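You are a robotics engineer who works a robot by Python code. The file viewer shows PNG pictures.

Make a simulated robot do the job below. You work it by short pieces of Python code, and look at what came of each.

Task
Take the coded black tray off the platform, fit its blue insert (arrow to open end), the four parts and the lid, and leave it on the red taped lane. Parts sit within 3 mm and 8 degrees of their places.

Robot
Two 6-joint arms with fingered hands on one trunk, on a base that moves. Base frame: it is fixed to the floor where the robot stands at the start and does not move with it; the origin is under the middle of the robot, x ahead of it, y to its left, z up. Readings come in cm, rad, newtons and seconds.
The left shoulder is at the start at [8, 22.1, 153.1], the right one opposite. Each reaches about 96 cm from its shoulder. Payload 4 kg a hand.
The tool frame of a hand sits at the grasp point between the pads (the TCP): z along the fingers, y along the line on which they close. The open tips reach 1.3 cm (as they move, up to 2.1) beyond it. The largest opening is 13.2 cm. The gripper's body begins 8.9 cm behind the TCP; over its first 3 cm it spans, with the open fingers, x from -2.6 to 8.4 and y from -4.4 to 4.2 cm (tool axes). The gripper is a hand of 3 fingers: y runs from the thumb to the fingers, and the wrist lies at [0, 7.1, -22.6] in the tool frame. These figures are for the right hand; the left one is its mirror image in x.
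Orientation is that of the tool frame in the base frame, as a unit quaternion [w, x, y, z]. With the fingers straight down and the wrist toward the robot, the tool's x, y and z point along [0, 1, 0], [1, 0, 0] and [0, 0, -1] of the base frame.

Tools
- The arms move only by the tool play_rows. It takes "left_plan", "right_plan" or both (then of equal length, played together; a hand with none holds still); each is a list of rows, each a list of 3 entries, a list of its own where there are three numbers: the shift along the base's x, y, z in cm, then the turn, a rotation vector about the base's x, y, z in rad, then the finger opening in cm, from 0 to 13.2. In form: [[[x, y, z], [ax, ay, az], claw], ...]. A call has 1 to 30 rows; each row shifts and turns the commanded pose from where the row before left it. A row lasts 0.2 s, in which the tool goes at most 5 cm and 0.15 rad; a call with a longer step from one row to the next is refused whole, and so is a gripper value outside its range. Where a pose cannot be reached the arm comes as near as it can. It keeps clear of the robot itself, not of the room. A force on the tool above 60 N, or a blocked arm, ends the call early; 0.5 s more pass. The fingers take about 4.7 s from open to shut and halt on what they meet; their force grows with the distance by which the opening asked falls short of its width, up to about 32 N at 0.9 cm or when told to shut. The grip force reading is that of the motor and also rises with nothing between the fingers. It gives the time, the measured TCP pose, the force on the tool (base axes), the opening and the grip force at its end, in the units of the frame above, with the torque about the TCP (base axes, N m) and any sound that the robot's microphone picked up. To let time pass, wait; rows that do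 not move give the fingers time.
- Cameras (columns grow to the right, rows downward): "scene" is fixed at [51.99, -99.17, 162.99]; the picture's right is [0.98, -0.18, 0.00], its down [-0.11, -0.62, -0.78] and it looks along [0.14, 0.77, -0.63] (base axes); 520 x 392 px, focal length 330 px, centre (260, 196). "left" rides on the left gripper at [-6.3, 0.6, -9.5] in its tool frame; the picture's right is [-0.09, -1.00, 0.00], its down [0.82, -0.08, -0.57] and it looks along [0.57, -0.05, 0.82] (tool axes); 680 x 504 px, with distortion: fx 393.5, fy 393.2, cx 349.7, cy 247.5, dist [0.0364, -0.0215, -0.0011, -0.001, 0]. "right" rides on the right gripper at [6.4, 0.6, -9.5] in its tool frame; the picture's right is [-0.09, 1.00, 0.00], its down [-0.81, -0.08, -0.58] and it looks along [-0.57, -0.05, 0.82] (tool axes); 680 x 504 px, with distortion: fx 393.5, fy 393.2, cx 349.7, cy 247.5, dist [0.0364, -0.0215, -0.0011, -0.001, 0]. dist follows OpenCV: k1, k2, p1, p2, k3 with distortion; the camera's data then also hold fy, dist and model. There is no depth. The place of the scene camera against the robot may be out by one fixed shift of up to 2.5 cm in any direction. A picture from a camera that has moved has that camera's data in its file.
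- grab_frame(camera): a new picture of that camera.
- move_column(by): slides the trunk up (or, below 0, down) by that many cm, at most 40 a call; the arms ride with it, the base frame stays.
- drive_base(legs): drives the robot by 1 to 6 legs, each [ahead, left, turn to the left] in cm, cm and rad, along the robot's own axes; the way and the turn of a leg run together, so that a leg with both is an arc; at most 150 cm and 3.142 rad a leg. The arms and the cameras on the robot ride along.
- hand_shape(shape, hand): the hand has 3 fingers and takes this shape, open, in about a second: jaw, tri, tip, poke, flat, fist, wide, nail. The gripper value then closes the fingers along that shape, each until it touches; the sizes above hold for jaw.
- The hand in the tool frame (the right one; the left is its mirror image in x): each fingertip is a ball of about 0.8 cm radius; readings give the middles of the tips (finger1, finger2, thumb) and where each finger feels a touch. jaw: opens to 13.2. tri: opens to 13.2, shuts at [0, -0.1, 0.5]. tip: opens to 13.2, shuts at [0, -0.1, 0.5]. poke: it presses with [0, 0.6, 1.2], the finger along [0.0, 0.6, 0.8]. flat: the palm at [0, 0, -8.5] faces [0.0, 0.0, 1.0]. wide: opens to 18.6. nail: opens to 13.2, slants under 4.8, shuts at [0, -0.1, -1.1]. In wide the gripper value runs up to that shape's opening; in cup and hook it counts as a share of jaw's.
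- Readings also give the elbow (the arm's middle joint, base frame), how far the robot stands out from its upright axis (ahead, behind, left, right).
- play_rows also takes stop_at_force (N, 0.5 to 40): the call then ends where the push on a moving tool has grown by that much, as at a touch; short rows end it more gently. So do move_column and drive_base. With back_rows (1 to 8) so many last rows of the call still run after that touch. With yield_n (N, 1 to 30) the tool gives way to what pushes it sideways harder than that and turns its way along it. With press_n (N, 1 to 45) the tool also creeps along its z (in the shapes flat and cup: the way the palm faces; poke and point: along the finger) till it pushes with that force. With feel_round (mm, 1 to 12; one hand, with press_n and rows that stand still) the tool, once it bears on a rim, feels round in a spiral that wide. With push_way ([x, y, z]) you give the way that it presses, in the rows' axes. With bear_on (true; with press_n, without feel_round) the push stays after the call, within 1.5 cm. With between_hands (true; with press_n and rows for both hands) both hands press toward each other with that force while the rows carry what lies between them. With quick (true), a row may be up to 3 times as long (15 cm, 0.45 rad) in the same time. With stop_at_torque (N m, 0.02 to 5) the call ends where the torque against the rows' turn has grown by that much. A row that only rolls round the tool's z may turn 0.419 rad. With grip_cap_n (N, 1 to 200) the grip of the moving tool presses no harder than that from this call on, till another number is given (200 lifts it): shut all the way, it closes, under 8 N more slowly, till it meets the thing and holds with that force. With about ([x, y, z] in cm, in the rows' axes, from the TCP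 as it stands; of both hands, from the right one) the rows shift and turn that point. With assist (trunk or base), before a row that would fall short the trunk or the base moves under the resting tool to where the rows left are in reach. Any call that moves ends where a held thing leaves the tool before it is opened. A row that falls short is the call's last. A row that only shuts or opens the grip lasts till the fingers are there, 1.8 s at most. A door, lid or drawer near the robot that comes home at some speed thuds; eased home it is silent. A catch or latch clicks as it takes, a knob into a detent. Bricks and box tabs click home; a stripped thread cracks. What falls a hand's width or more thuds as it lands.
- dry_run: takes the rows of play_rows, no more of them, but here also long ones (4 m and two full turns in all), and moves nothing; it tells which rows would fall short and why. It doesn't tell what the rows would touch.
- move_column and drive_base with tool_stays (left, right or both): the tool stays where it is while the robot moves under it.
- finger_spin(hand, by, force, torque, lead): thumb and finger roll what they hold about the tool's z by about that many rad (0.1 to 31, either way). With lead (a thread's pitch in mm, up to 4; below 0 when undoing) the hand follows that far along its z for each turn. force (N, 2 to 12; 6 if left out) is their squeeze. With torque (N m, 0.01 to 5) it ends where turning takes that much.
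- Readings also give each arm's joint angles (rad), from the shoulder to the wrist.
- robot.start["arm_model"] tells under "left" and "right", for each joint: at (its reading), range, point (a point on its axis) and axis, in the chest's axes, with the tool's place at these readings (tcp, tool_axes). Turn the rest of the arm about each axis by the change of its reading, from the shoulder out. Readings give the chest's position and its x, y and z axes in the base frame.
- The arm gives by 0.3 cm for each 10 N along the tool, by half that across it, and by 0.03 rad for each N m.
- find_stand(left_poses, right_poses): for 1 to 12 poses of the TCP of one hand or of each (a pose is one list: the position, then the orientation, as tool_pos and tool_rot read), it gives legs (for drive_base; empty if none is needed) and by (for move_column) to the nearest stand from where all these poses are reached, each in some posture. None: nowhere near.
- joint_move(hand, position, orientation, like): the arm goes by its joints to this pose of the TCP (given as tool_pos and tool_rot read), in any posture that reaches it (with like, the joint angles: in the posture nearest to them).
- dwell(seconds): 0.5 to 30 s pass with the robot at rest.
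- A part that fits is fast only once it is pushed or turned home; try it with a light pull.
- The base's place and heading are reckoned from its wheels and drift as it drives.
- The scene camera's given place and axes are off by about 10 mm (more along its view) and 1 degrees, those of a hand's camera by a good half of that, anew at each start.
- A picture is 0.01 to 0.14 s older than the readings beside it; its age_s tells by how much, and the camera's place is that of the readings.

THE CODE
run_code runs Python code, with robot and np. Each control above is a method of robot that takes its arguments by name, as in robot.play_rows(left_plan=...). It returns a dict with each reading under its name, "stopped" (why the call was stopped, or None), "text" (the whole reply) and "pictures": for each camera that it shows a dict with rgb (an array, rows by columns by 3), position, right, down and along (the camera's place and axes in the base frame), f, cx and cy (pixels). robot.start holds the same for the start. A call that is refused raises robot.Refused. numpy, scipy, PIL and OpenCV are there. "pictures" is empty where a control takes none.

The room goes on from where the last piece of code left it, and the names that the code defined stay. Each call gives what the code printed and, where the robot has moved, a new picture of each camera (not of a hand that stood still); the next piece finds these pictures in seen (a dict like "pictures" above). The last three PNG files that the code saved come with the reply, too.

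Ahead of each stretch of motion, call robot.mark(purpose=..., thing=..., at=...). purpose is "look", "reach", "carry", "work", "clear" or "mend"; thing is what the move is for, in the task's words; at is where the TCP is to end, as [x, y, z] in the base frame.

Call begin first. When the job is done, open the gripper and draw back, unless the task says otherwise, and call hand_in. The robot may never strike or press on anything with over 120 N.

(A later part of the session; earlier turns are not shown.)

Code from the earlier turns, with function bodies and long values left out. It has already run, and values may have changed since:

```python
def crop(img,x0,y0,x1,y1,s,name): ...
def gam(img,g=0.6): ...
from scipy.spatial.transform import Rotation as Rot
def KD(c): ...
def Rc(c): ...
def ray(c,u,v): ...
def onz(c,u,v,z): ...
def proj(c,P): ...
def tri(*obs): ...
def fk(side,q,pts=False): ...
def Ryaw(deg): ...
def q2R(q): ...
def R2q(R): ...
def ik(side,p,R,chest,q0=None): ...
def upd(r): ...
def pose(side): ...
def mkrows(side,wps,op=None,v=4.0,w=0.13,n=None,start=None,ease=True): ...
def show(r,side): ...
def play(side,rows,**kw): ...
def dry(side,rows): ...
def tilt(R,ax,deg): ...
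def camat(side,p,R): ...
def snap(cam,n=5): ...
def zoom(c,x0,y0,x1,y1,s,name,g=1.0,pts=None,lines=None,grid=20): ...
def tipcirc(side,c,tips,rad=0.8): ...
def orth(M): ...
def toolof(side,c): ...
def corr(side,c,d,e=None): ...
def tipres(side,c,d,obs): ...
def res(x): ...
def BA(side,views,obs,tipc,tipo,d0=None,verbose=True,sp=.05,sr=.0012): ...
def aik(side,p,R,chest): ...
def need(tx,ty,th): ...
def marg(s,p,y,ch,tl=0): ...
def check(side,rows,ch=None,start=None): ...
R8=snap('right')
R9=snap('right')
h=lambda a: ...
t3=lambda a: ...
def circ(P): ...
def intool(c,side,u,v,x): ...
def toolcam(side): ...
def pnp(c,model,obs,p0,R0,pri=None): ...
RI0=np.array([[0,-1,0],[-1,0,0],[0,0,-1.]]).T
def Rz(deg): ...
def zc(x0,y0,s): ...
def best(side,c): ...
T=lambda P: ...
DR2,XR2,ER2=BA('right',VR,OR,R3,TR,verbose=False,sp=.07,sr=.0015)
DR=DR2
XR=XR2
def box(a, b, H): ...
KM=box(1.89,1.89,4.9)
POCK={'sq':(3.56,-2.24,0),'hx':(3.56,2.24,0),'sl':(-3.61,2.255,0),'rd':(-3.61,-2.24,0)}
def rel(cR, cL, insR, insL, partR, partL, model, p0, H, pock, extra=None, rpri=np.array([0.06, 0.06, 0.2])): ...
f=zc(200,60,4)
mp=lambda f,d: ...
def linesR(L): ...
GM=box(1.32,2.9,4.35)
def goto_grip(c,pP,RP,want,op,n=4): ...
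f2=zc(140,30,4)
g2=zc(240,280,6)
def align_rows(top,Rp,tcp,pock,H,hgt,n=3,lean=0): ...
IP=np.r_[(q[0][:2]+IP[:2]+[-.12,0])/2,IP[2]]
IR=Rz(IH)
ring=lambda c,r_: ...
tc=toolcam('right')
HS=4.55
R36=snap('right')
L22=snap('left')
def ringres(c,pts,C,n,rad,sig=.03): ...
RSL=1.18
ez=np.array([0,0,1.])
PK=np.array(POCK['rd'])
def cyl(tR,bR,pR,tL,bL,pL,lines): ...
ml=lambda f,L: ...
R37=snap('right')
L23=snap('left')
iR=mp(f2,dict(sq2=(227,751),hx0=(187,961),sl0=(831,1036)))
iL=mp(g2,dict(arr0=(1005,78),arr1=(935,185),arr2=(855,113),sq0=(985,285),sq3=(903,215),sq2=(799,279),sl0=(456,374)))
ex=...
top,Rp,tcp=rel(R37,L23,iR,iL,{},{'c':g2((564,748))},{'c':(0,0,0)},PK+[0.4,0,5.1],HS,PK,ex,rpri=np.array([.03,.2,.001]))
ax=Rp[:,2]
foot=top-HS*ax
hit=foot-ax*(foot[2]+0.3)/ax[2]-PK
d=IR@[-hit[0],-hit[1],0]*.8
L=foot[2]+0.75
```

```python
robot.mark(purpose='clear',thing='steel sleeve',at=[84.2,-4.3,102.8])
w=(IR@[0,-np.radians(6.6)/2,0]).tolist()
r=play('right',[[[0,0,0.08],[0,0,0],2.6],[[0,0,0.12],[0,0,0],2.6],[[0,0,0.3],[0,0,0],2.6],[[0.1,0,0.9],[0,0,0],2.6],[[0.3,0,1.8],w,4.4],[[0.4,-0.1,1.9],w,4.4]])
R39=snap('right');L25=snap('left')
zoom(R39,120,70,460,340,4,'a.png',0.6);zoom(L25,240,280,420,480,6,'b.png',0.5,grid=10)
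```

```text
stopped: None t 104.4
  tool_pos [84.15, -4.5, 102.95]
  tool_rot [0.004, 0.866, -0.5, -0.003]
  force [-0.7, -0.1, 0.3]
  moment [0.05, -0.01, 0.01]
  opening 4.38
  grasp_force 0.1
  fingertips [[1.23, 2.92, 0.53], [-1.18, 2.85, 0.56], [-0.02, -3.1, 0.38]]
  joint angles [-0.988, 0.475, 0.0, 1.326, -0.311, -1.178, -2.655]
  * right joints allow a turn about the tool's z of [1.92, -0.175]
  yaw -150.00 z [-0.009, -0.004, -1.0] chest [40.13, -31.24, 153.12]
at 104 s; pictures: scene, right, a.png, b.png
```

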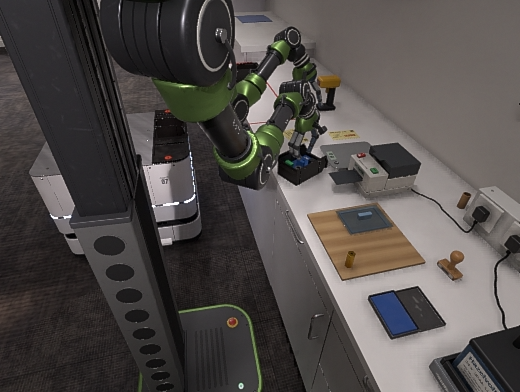

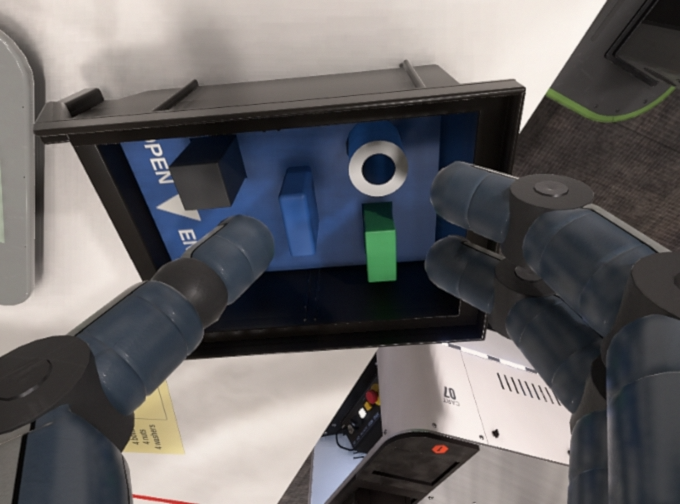

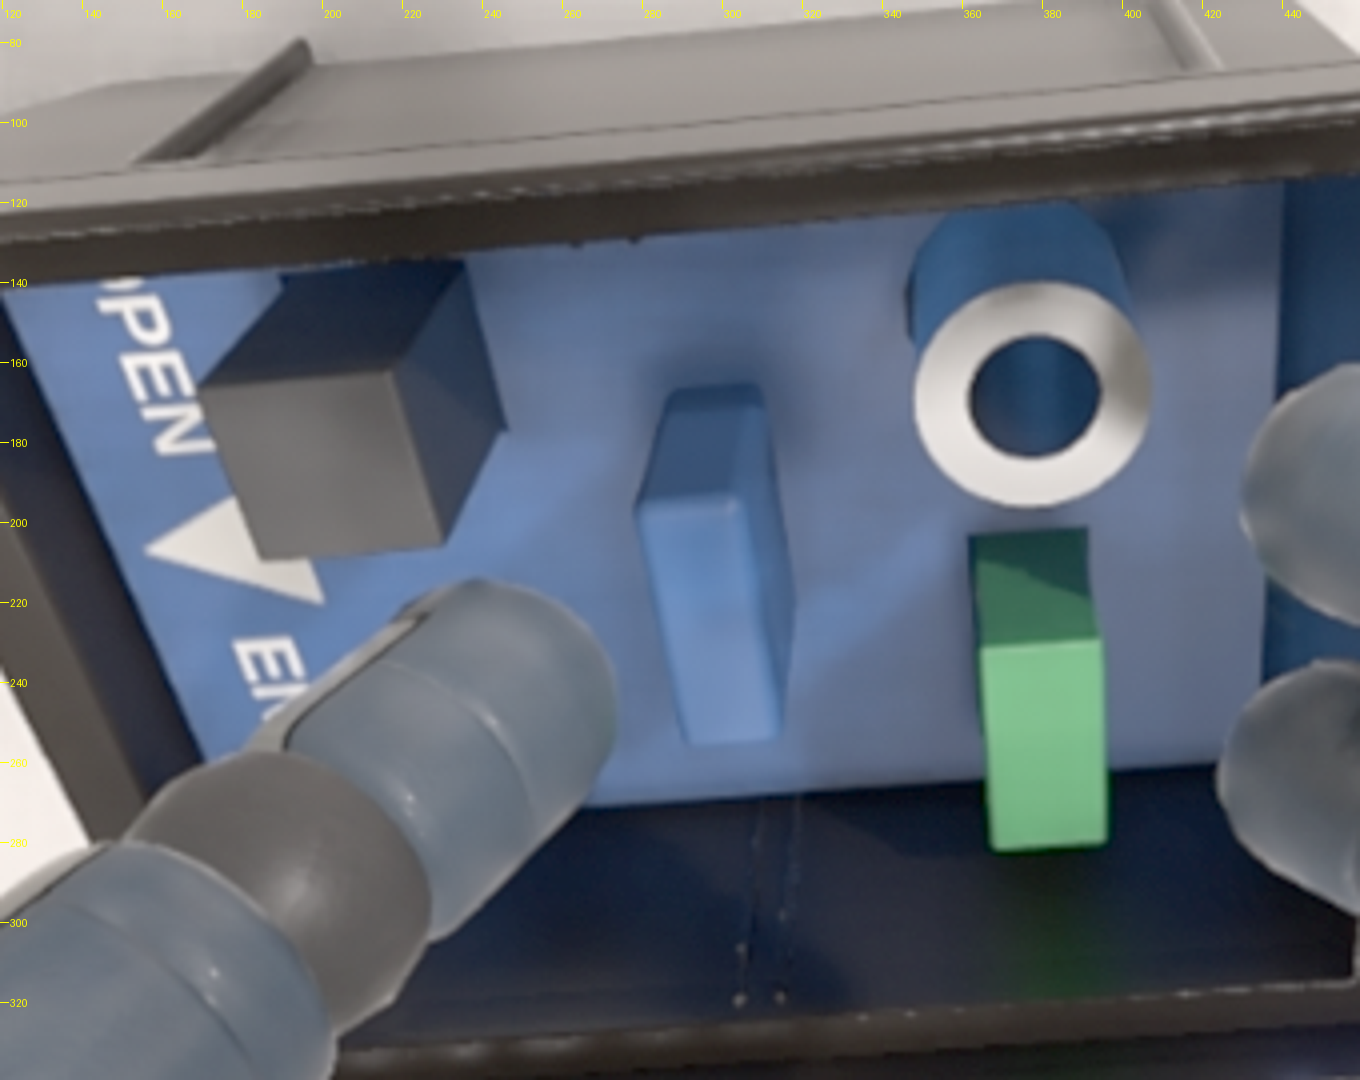

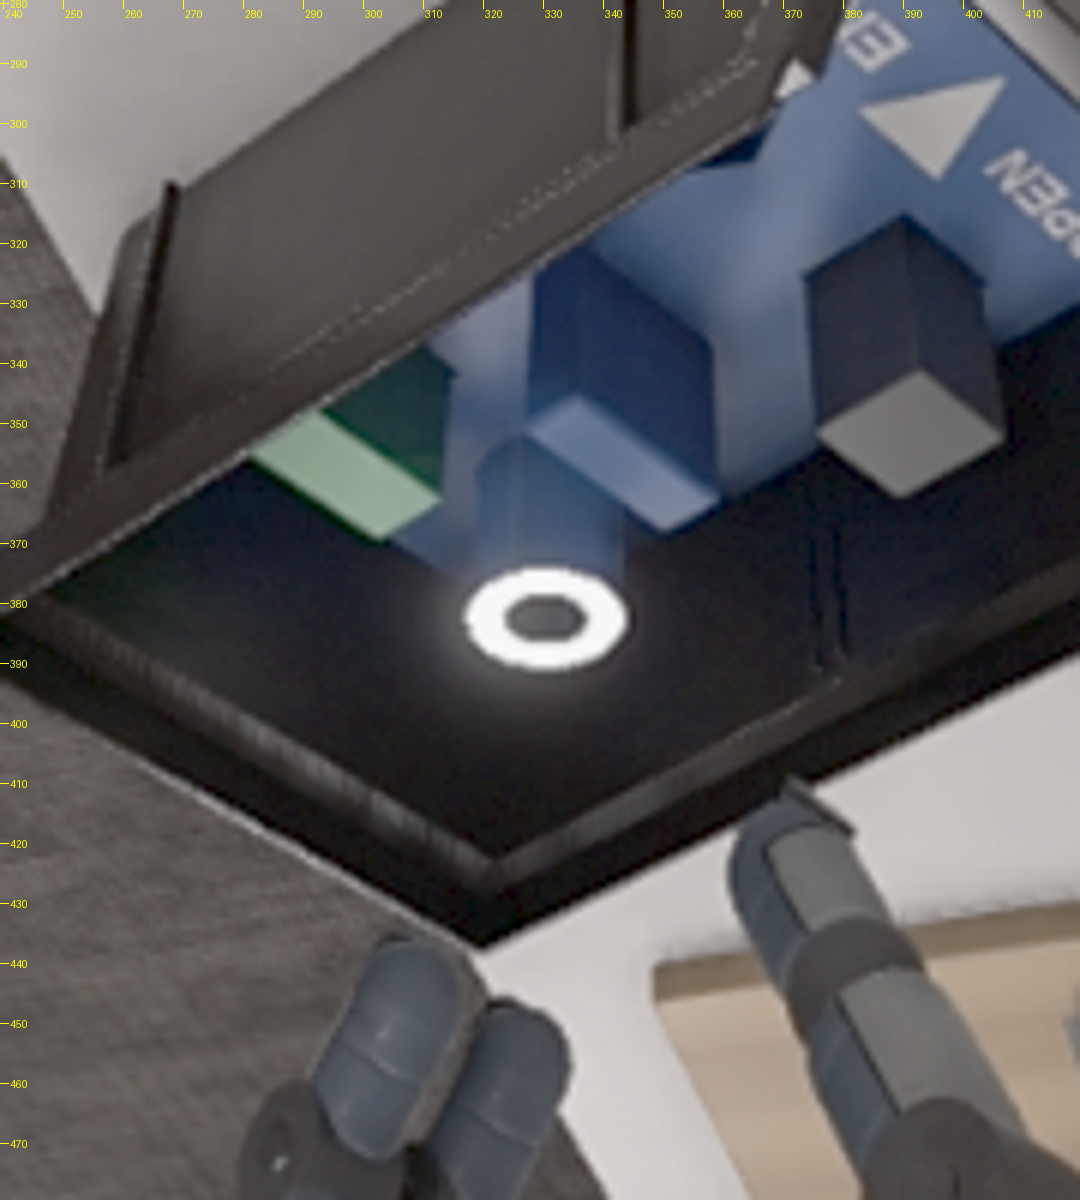

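```python
f6=zc(120,70,4)
iR=mp(f6,dict(sq2=(509,432),arr0=(141,550),arr2=(326,606),sl0=(967,535),sl1=(1089,526)))
iL=mp(g2,dict(arr0=(1007,75),arr1=(937,182),arr2=(857,110),sq0=(987,282),sq3=(905,212),sq2=(801,276),sl0=(457,372)))
LN=linesR([(f6((1283,200)),0,-6.56),(f6((1262,660)),0,-6.56),(f6((600,808)),1,4.515),(f6((1200,765)),1,4.515)]);rp=np.array([.01,.01,.2])
rel(R39,L25,iR,iL,{'c':f6((1035,397.5))},{'c':g2((546,619))},{'c':(0,0,0)},PK+[0,0,2.6],HS,PK,LN,rp)
rel(R39,L25,iR,iL,mp(f6,{'0':(979,647),'1':(1102,638),'2':(1108,844),'3':(991,852)}),mp(g2,{'0':(443,499),'1':(379,543)}),GM,np.array(POCK['sl'])+[0,0,2.4],4.35,POCK['sl'],LN,rp)
rel(R39,L25,iR,iL,mp(f6,{'0':(197,387),'1':(391,370),'2':(443,545),'3':(262,560)}),mp(g2,{'3':(921,369),'0':(1004,438),'1':(900,500),'2':(816,433)}),KM,np.array(POCK['sq'])+[0,0,3],4.9,POCK['sq'],LN,rp)
Hx=np.array([XR['h%d'%i] for i in range(6)]);hc=Hx.mean(0);ang=np.degrees(np.angle(np.sum(((Hx-hc)[:,0]+1j*(Hx-hc)[:,1])**6)))/6;hy=(ang+30)%60+120;print(hc,hy,np.linalg.norm((Hx-hc)[:,:2],axis=1))
robot.mark(purpose='reach',thing='brass hexagon part',at=[hc[0],hc[1],97.1])
rows=mkrows('right',[([84.8,-28,103],Ryaw(168)),([hc[0],hc[1],100.3],Ryaw(hy))],op=4.2,v=4.2,w=0.14,start=best('right',R39));check('right',rows)
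r=play('right',rows);R40=snap('right');print(toolof('right',R40)[0])
zoom(R40,200,60,540,330,4,'a.png',0.9,pts=proj(corr('right',R40,DR),Hx))
```

```text
cost 11.2 47 eR [-0.08  0.07 -0.04] eL [-0.08  0.08  0.02]
top-pocket [-0.03 -0.01  2.58] bottom-pocket [-0.03 -0.01 -1.97] rot [ 0. -0. -0.]
tcp [-2.56 -2.71  8.59]
cost 20.3 55 eR [-0.11  0.1  -0.04] eL [-0.08  0.03  0.  ]
top-pocket [ 0.06 -0.06  2.55] bottom-pocket [ 0.05 -0.01 -1.8 ] rot [ 0.75  0.1  -0.41]
tcp [-2.58 -2.68  8.58]
cost 13.9 59 eR [-0.07  0.09 -0.04] eL [-0.08  0.03  0.03]
top-pocket [-0.04 -0.03  2.94] bottom-pocket [-0.04 -0.03 -1.96] rot [0.1  0.08 0.21]
tcp [-2.55 -2.71  8.59]
[ 85.3  -46.21  97.38] 139.97053954965833 [1.04 1.01 1.04 1.04 1.04 1.02]
right 11 [0.38 0.45 0.52 0.58 0.55 0.5  0.48 0.47 0.47 0.49 0.49]
stopped: None t 107.1
  tool_pos [85.36, -46.26, 100.26]
  tool_rot [-0.002, -0.422, 0.906, -0.002]
  force [0.3, 0.1, -0.3]
  moment [0.0, -0.01, 0.0]
  opening 4.28
  grasp_force 0.0
  fingertips [[1.16, 2.88, 0.5], [-1.18, 2.85, 0.56], [-0.07, -3.02, 0.38]]
  joint angles [-0.361, -0.082, 0.0, 1.983, -0.597, -1.52, -2.175]
  * right joints allow a turn about the tool's z of [0.698, -0.698]
  yaw 139.95 z [-0.002, -0.005, -1.0] chest [40.11, -31.3, 153.17]
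[ 85.3  -46.22 100.24]
at 107 s; pictures: scene, right, a.png
```

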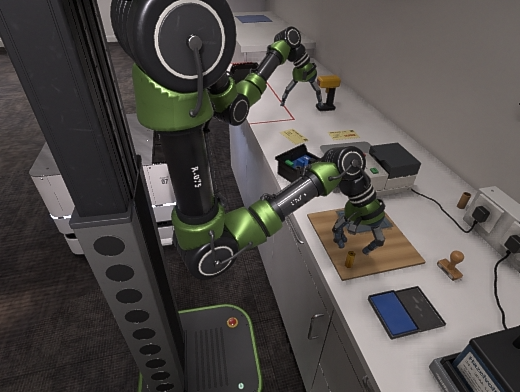

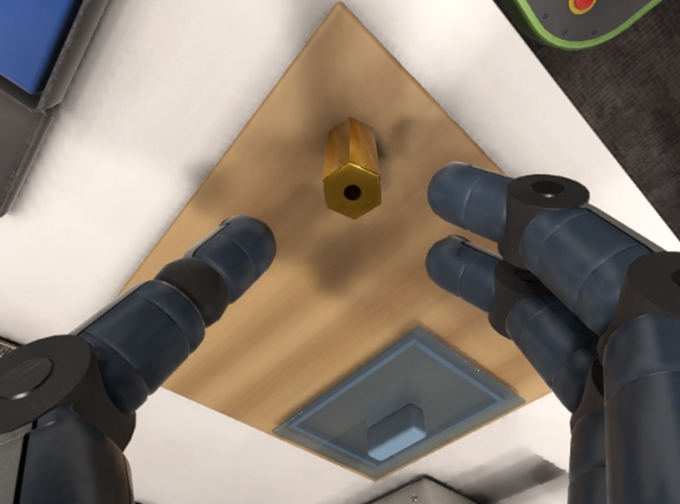

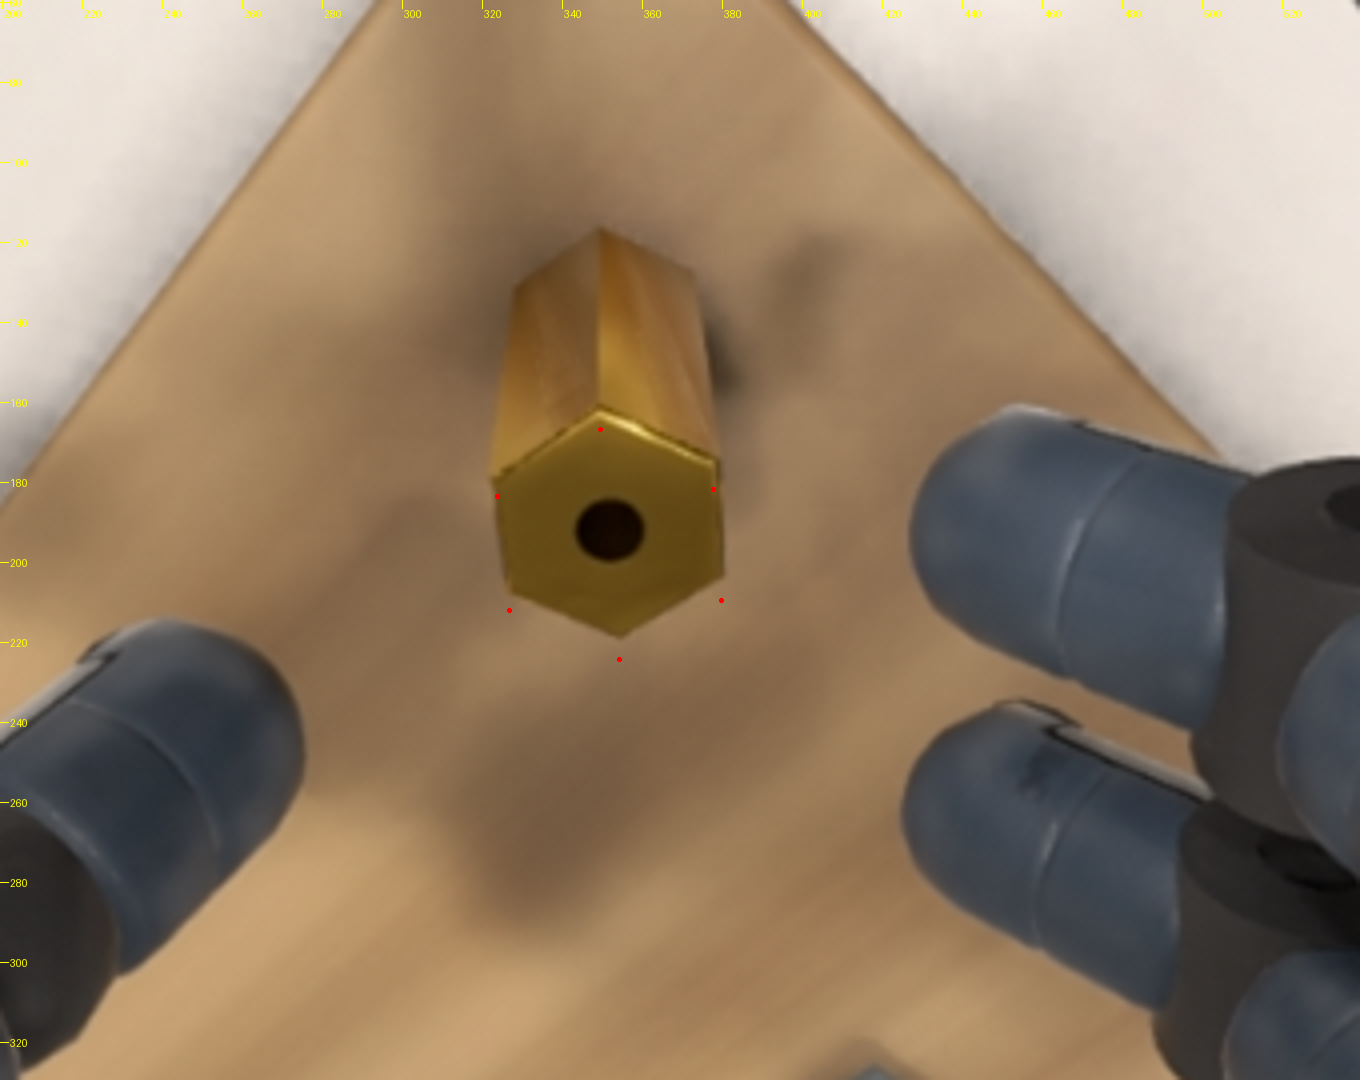

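```python
zoom(R9,420,130,500,230,10,'a.png',0.5,grid=10);zoom(R8,320,160,400,240,10,'b.png',0.5,grid=10)
HM={}
for i in range(6):
    a=np.radians(-90-60*i);HM[str(i)]=(1.06*np.cos(a),1.06*np.sin(a),0);HM['%db'%i]=(1.06*np.cos(a),1.06*np.sin(a),-4.7)
HM['c']=(0,0,0)
oH=mp(f,{'0':(599,407),'1':(721,461),'2':(725,576),'3':(619,638),'4':(506,592),'5':(491,479),'c':(610,530),'0b':(601,226),'1b':(694,270),'5b':(514,287)})
pt,Rt_=toolof('right',R40)
for pr in (.02,.1,1):
    q=pnp(tc,HM,oH,Rt_.T@(hc-pt),Rt_.T@Rz(hy+180),np.array([1,1,pr,.003,.003,1]));print(q[0],q[2],q[3],pt+Rt_@q[0])
```

```text
[0.18 0.03 2.86] [ 0.04 -0.04 -0.21] 0.31475423926948026 [ 85.16 -46.36  97.38]
[0.18 0.03 2.87] [ 0.04 -0.04 -0.21] 0.31371635702431444 [ 85.16 -46.35  97.38]
[0.17 0.03 2.88] [ 0.04 -0.03 -0.21] 0.3123852886603871 [ 85.17 -46.35  97.36]
at 107 s; pictures: a.png, b.png
```

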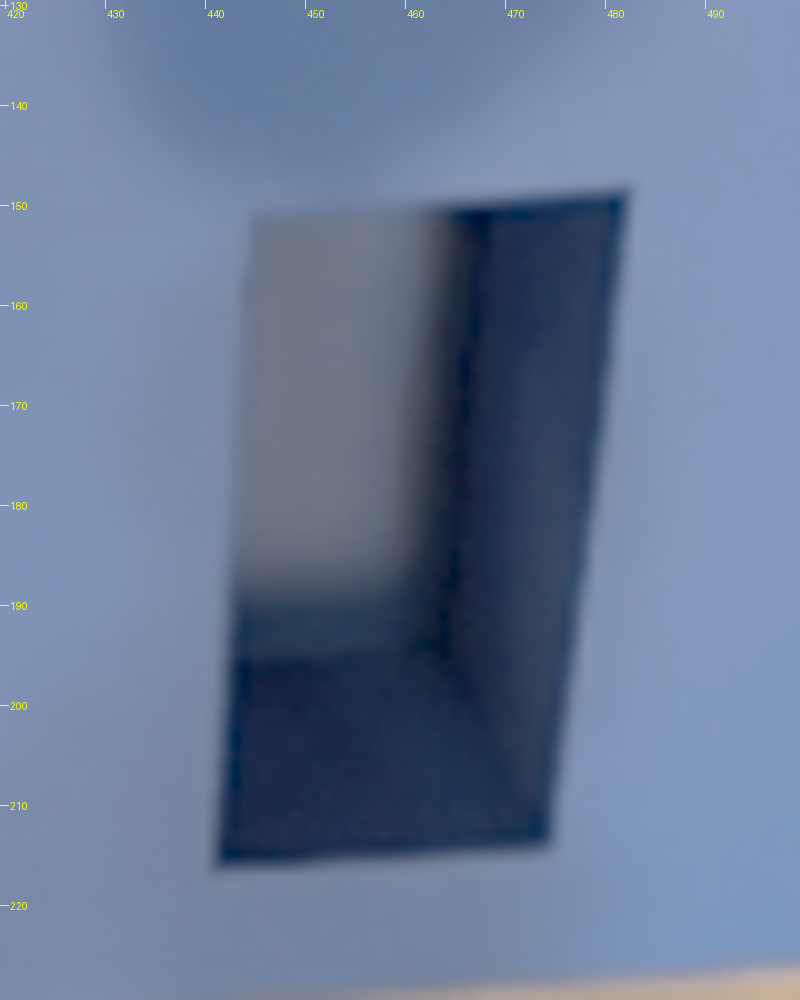

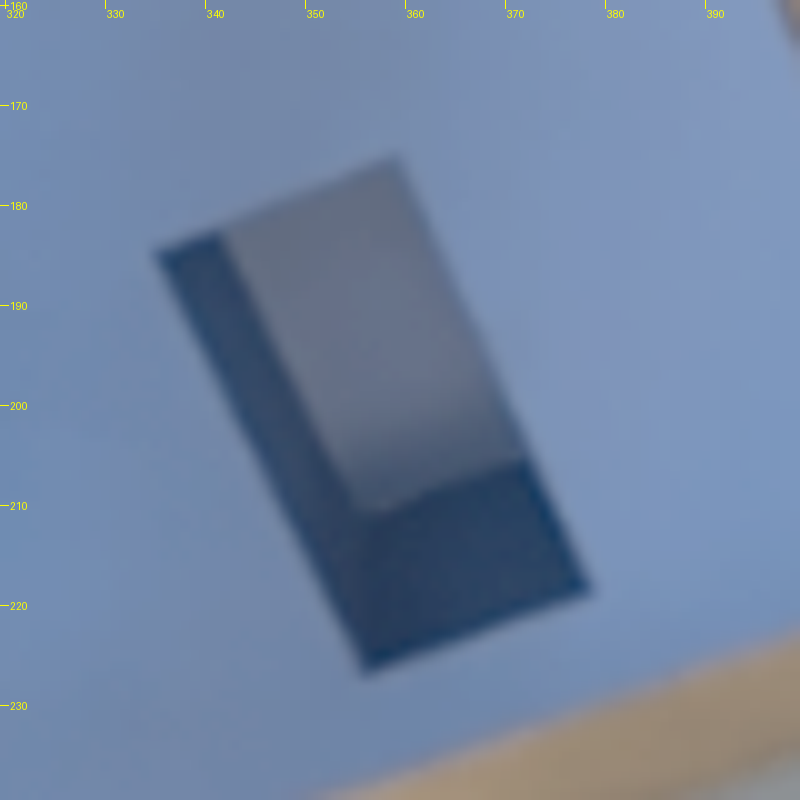

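```python
for c,i,t_,b_ in ((R9,2,(474.6,214.3),(464,194.5)),(R8,1,(355.7,227.2),(355.8,211.2))):
    cc=corr('right',c,DR,ER2[i]);P=onz(cc,*t_,94.95);o,d=ray(cc,*b_);t=(P[:2]-o[:2])@d[:2]/(d[:2]@d[:2]);print('slot depth',(o+t*d)-P)
r=play('right',goto_grip(R40,q[0],q[1],[0.1,0.12,-0.3],3.1));R41=snap('right')
zoom(R41,200,60,540,330,4,'a.png',0.9,pts=proj(tc,np.array([HM[k] for k in oH])@RI0.T+[0.05,.15,-.3]))
```

```text
slot depth [ 0.02  0.01 -1.93]
slot depth [-0.03  0.01 -1.94]
stopped: None t 108.4
  tool_pos [85.6, -46.28, 97.2]
  tool_rot [-0.001, -0.424, 0.906, 0.0]
  force [0.7, -0.3, -0.7]
  moment [0.02, -0.01, -0.01]
  opening 3.13
  grasp_force 0.1
  fingertips [[1.17, 2.45, 0.55], [-1.22, 2.35, 0.53], [0.08, -2.37, 0.4]]
  joint angles [-0.356, -0.096, 0.0, 1.906, -0.597, -1.438, -2.124]
  * right joints allow a turn about the tool's z of [0.873, -0.698]
  yaw 140.16 z [-0.002, -0.001, -1.0] chest [40.1, -31.3, 153.17]
at 108 s; pictures: scene, right, a.png
```

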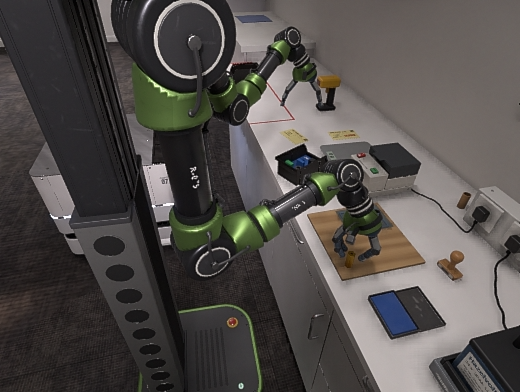

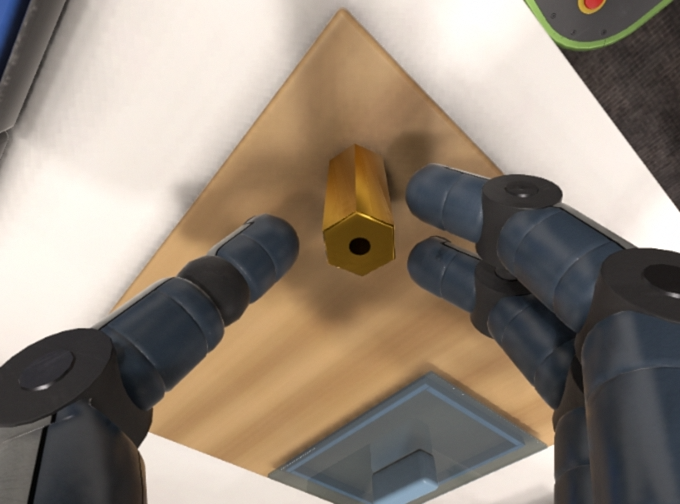

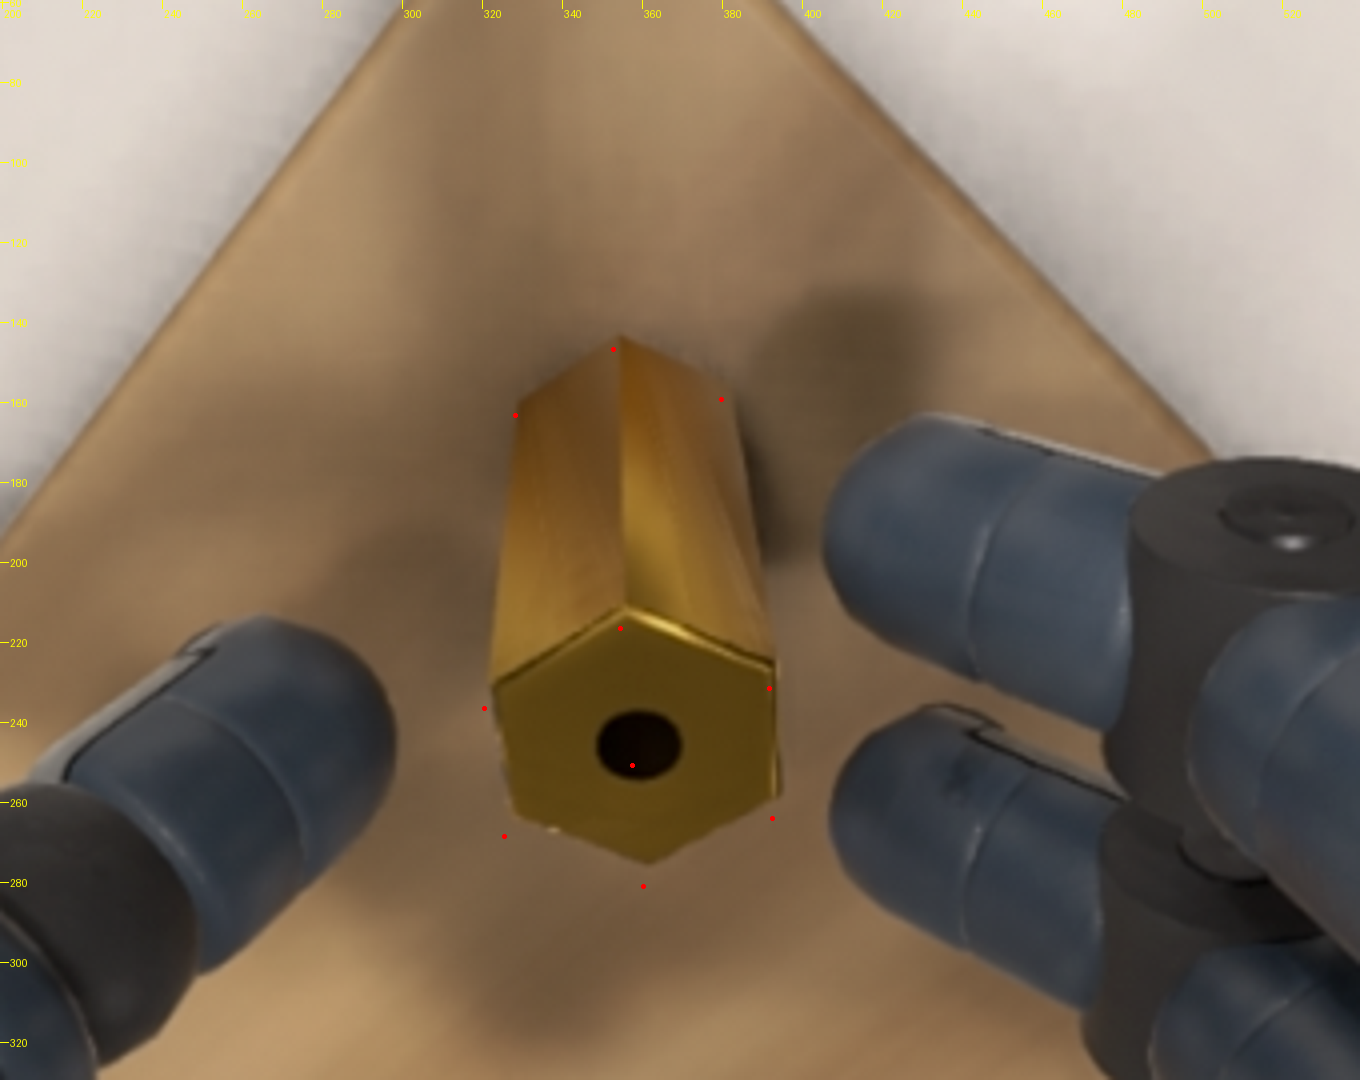

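```python
oH=mp(f,{'0':(626,608),'1':(777,663),'2':(782,796),'3':(650,866),'4':(511,813),'5':(490,686),'c':(639,745),'0b':(621,334),'1b':(730,387),'5b':(519,403)})
q=pnp(tc,HM,oH,[0,0,-.25],RI0,np.array([1,1,.2,.003,.003,1]));print(q[0],q[2],q[3])
p,R=pose('right');d=R@[(q[0][0]-.05)*.7,0,0.03]
r=play('right',[[d.tolist(),[0,0,0],0],[[0,0,0],[0,0,0],0],[[0,0,0],[0,0,0],0]],grip_cap_n=8);R42=snap('right')
zoom(R42,200,60,540,330,4,'a.png',0.8)
```

```text
[ 0.15  0.21 -0.19] [-0.04 -0.06 -0.16] 0.4517150614319844
stopped: None t 110.2
  tool_pos [85.31, -46.39, 97.25]
  tool_rot [-0.001, -0.424, 0.906, 0.0]
  force [0.8, 0.3, 0.0]
  moment [0.02, 0.0, -0.01]
  opening 1.25
  grasp_force 5.9
  fingertips [[1.15, 1.29, 0.48], [-1.12, 1.4, 0.5], [-0.08, -1.36, 0.44]]
  joint angles [-0.356, -0.099, 0.0, 1.908, -0.597, -1.436, -2.124]
  * left_mean force [-0.02, -0.02, -0.16]
  * right_mean force [-0.28, -0.26, 0.08]
  * right_touch [[0.58, 0.96, 0.49], [-0.59, 1.14, 0.49], [-0.01, -0.73, 0.39]]
  * right joints allow a turn about the tool's z of [0.873, -0.698]
  yaw 140.16 z [-0.002, -0.001, -1.0] chest [40.1, -31.3, 153.17]
at 110 s; pictures: scene, right, a.png
```

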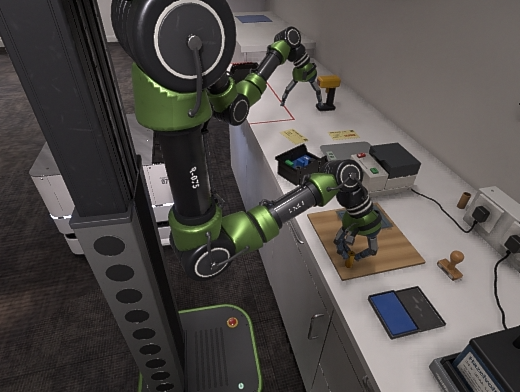

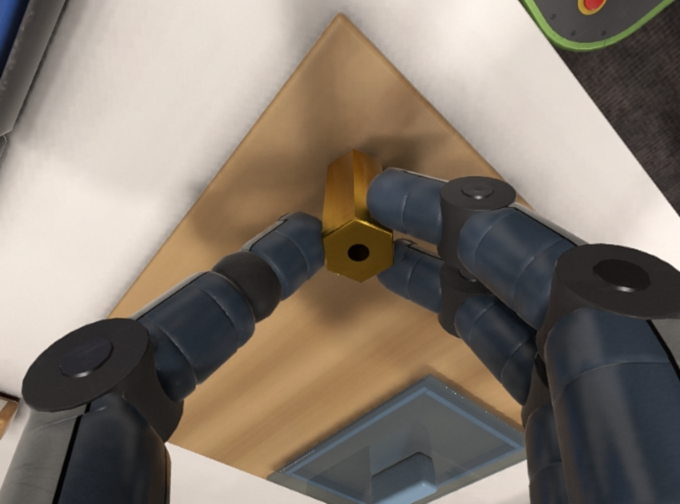

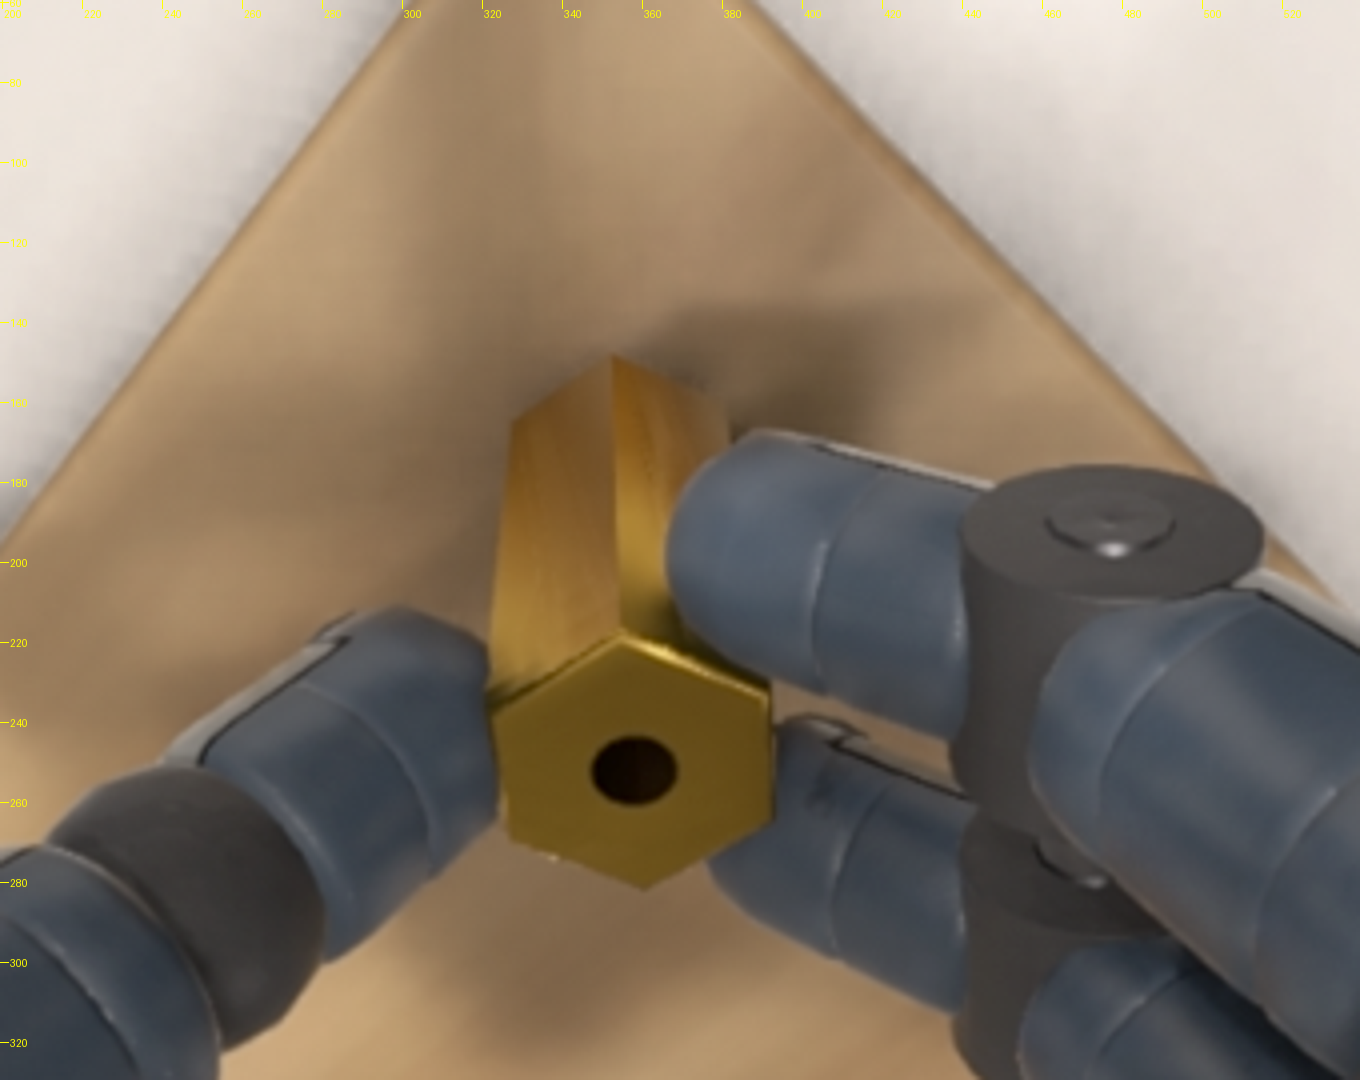

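```python
pH=np.array([-0.03,0.17,-0.25]);HH=4.7;PK=np.array(POCK['hx'])
RH=Rot.from_rotvec([np.radians(1.5),0,0]).as_matrix()@RI0
Rt=IR@RH.T;top=IP+IR@(PK+[0,0,HH+2.6]);tp=top-Rt@pH;print(tp)
robot.mark(purpose='carry',thing='brass hexagon part',at=[tp[0],tp[1],97.4])
p,R=best('right',R42)
rows=mkrows('right',[(p+[0,0,2],R),([85.8,-38,103.5],Ryaw(156)),([87,-3,105.8],tilt(Rt,[0,0,1],-6)),([tp[0],tp[1],104.6],Rt),(tp,Rt)],op=0,v=3.6,w=0.135,start=(p+[0,0,.5],R))
rows=[[[0,0,.5],[0,0,0],0]]+rows;check('right',rows)
r=play('right',rows);R43=snap('right');L26=snap('left');print(toolof('right',R43)[0])
zoom(R43,180,30,520,300,4,'a.png',0.6);zoom(L26,300,230,480,430,6,'b.png',0.5,grid=10)
```

```text
[ 87.12   2.99 101.26]
right 18 [0.56 0.53 0.5  0.47 0.47 0.47 0.48 0.49 0.51 0.54 0.53 0.5  0.47 0.44 0.41 0.42 0.42 0.45]
stopped: None t 114.4
  tool_pos [87.15, 3.09, 101.11]
  tool_rot [0.015, 0.867, -0.498, -0.009]
  force [0.8, 0.0, -0.9]
  moment [0.0, 0.02, -0.04]
  opening 1.26
  grasp_force 7.9
  fingertips [[1.15, 1.29, 0.48], [-1.12, 1.4, 0.5], [0.06, -1.4, 0.3]]
  joint angles [-1.011, 0.784, 0.0, 0.747, -0.356, -0.949, -2.541]
  * right_touch [[0.58, 1.07, 0.45], [-0.55, 1.03, 0.46], [0.0, -0.71, 0.28]]
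  * right joints allow a turn about the tool's z of [0.524, -0.349]
  yaw -149.74 z [-0.031, -0.017, -0.999] chest [40.06, -31.26, 153.11]
[ 87.21   3.21 101.11]
at 114 s; pictures: scene, right, a.png, b.png
```

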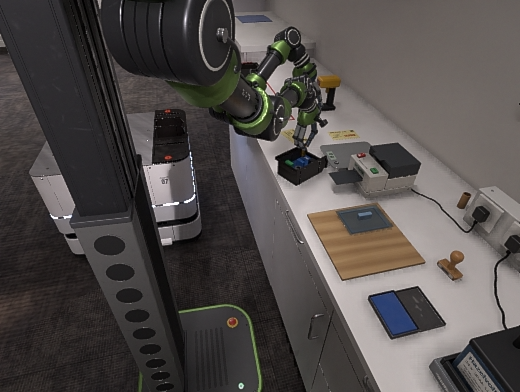

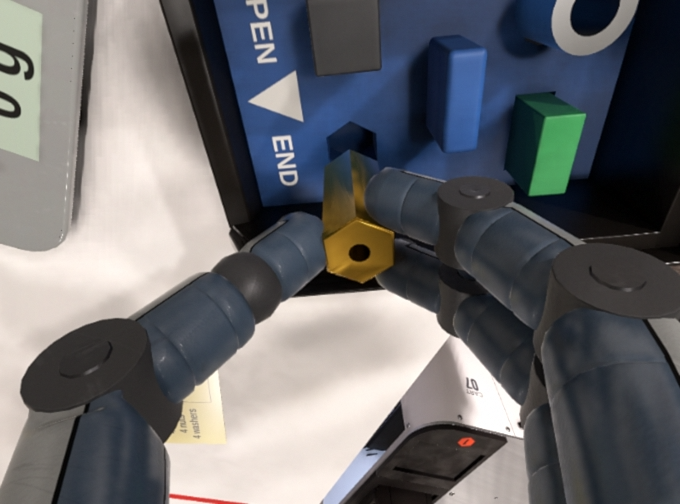

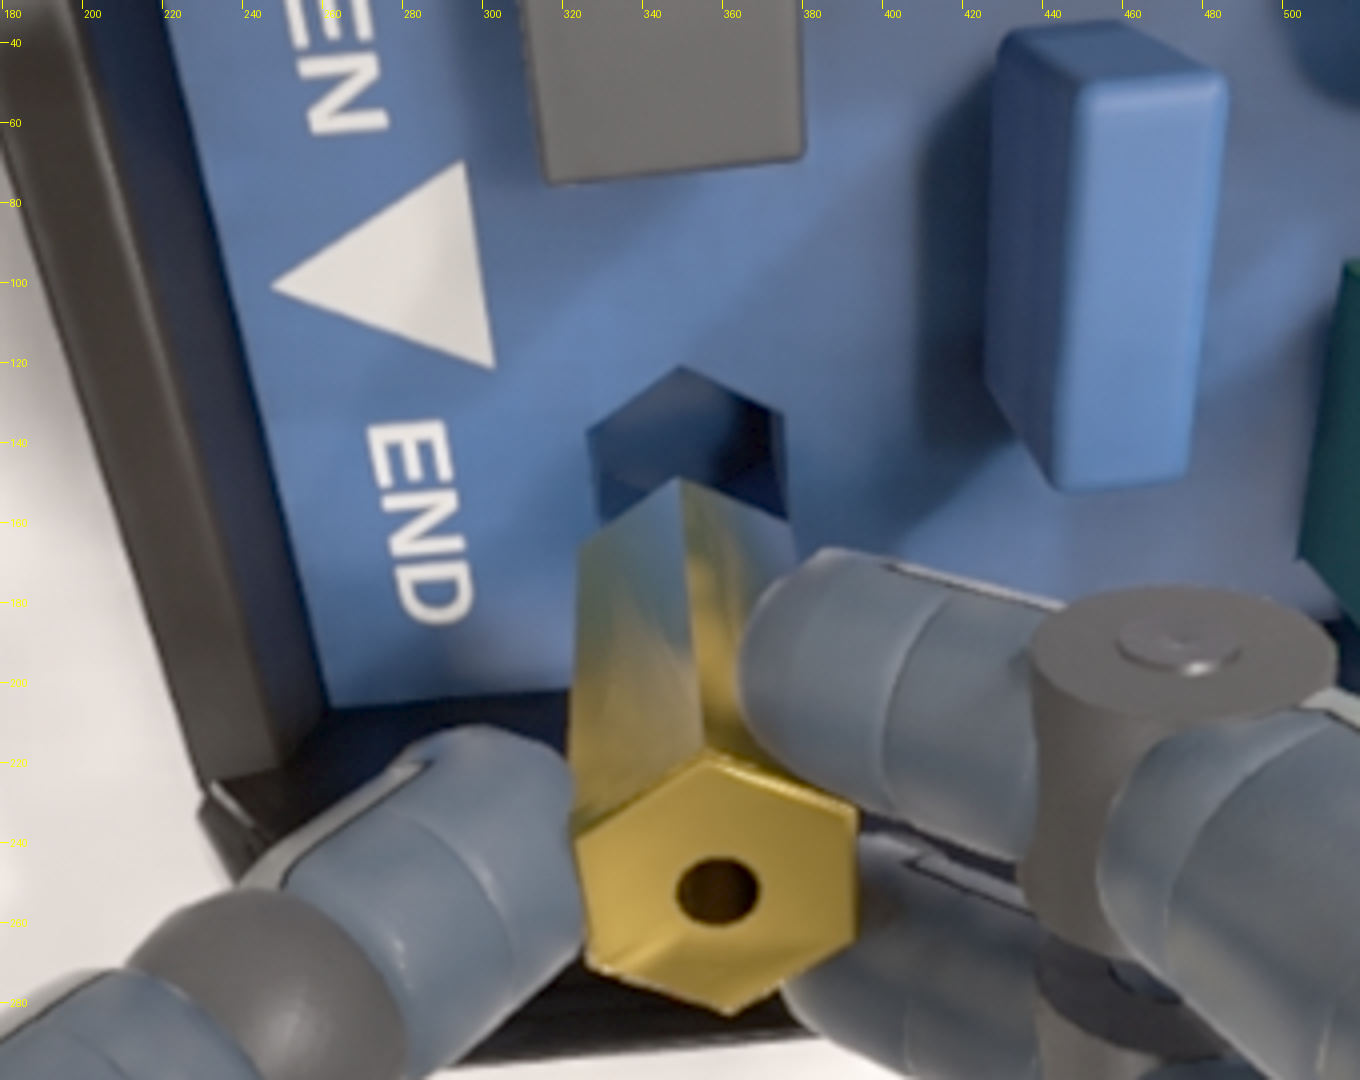

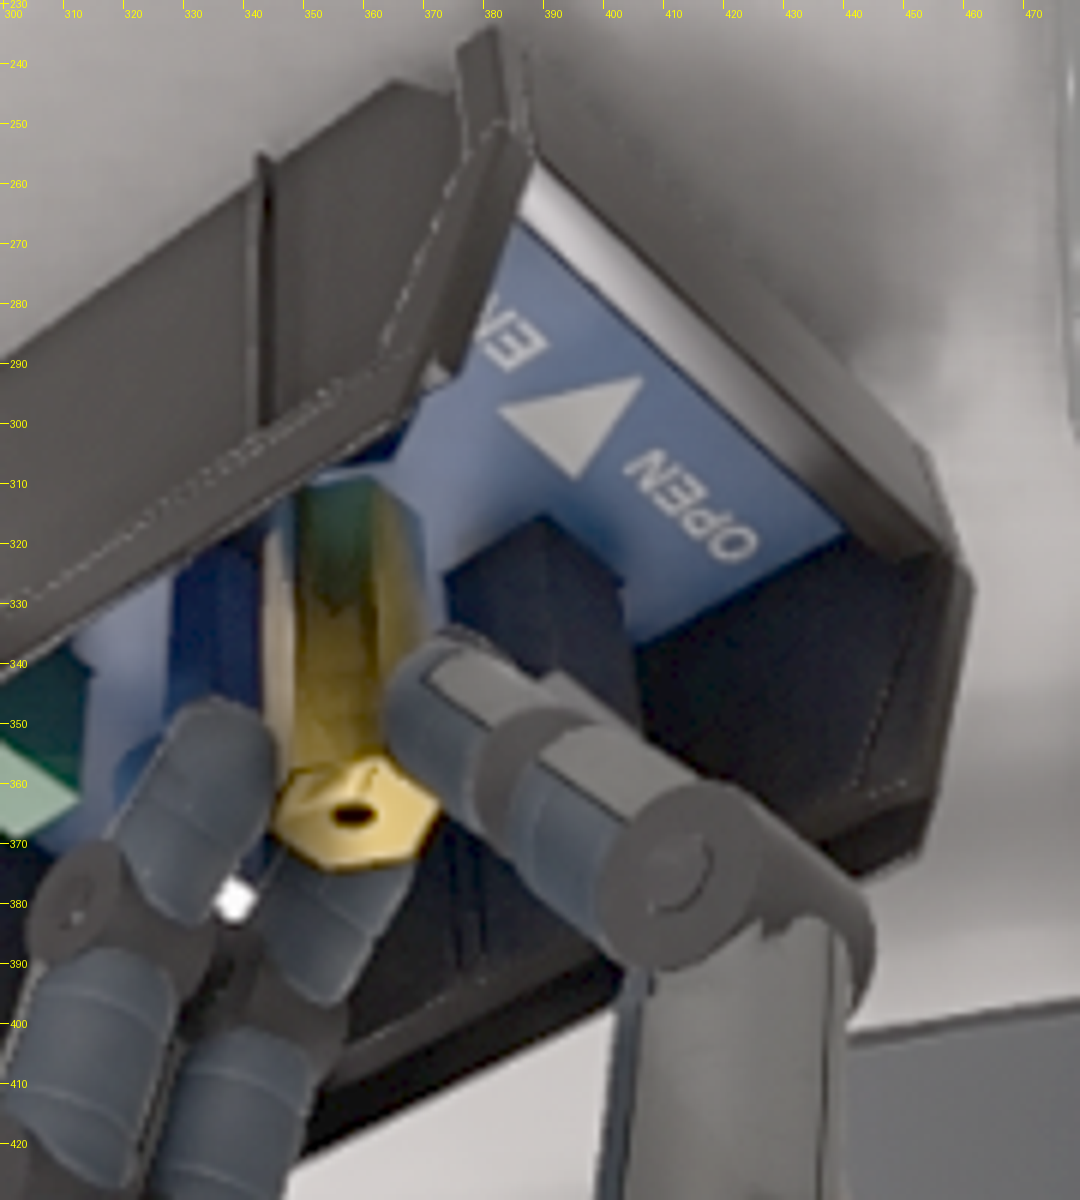

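```python
f7=zc(180,30,4);g7=zc(300,230,6)
iR=mp(f7,dict(arr0=(269,286),arr1=(464,158),arr2=(497,372),hx0=(681,366),hx1=(783,412),hx5=(586,432),i_fl=(331,709),sl3=(1297,560)))
hR=mp(f7,{'0':(705,755),'1':(859,812),'2':(858,940),'3':(728,1016),'4':(587,965),'5':(571,836),'c':(718,892),'0b':(680,478),'1b':(791,522),'5b':(579,545)})
iL=mp(g7,dict(arr0=(646,374),arr1=(576,481),arr2=(496,409),sq0=(626,581),sq3=(544,512),sq2=(441,577),sl0=(96,671)))
hL=mp(g7,{'c':(354,815),'1':(335,872),'0':(411,863),'5':(440,805),'4':(380,755),'2':(270,824),'4b':(375,476),'3b':(298,487),'5b':(424,523)})
top,Rp,tcp=rel(R43,L26,iR,iL,hR,hL,HM,PK+[0,0,7.3],HH,PK)
if np.linalg.norm((top-PK)[:2])<.5:
    r=play('right',align_rows(top,Rp,tcp,PK,HH,0.55,n=3,lean=1));R44=snap('right');L27=snap('left')
    zoom(R44,180,30,520,300,4,'a.png',0.6);zoom(L27,300,230,480,430,6,'b.png',0.5,grid=10)
```

```text
cost 31.2 83 eR [-0.    0.03 -0.07] eL [-0.05 -0.08  0.17]
top-pocket [0.14 0.09 7.14] bottom-pocket [0.14 0.09 2.44] rot [-0.01  0.02  0.24]
tcp [3.92 2.38 6.82]
stopped: None t 116.3
  tool_pos [87.22, 2.9, 99.32]
  tool_rot [0.017, 0.865, -0.501, -0.013]
  force [0.3, 0.1, -0.8]
  moment [0.0, 0.0, -0.02]
  opening 1.26
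  grasp_force 7.8
  fingertips [[1.15, 1.29, 0.48], [-1.12, 1.4, 0.5], [0.06, -1.4, 0.3]]
  joint angles [-1.007, 0.798, 0.0, 0.667, -0.368, -0.895, -2.512]
  * right_touch [[0.64, 1.02, 0.52], [-0.58, 1.07, 0.55], [-0.05, -0.68, 0.19]]
  * right joints allow a turn about the tool's z of [0.349, -0.349]
  yaw -150.15 z [-0.04, -0.016, -0.999] chest [40.07, -31.25, 153.11]
at 116 s; pictures: scene, right, a.png, b.png
```

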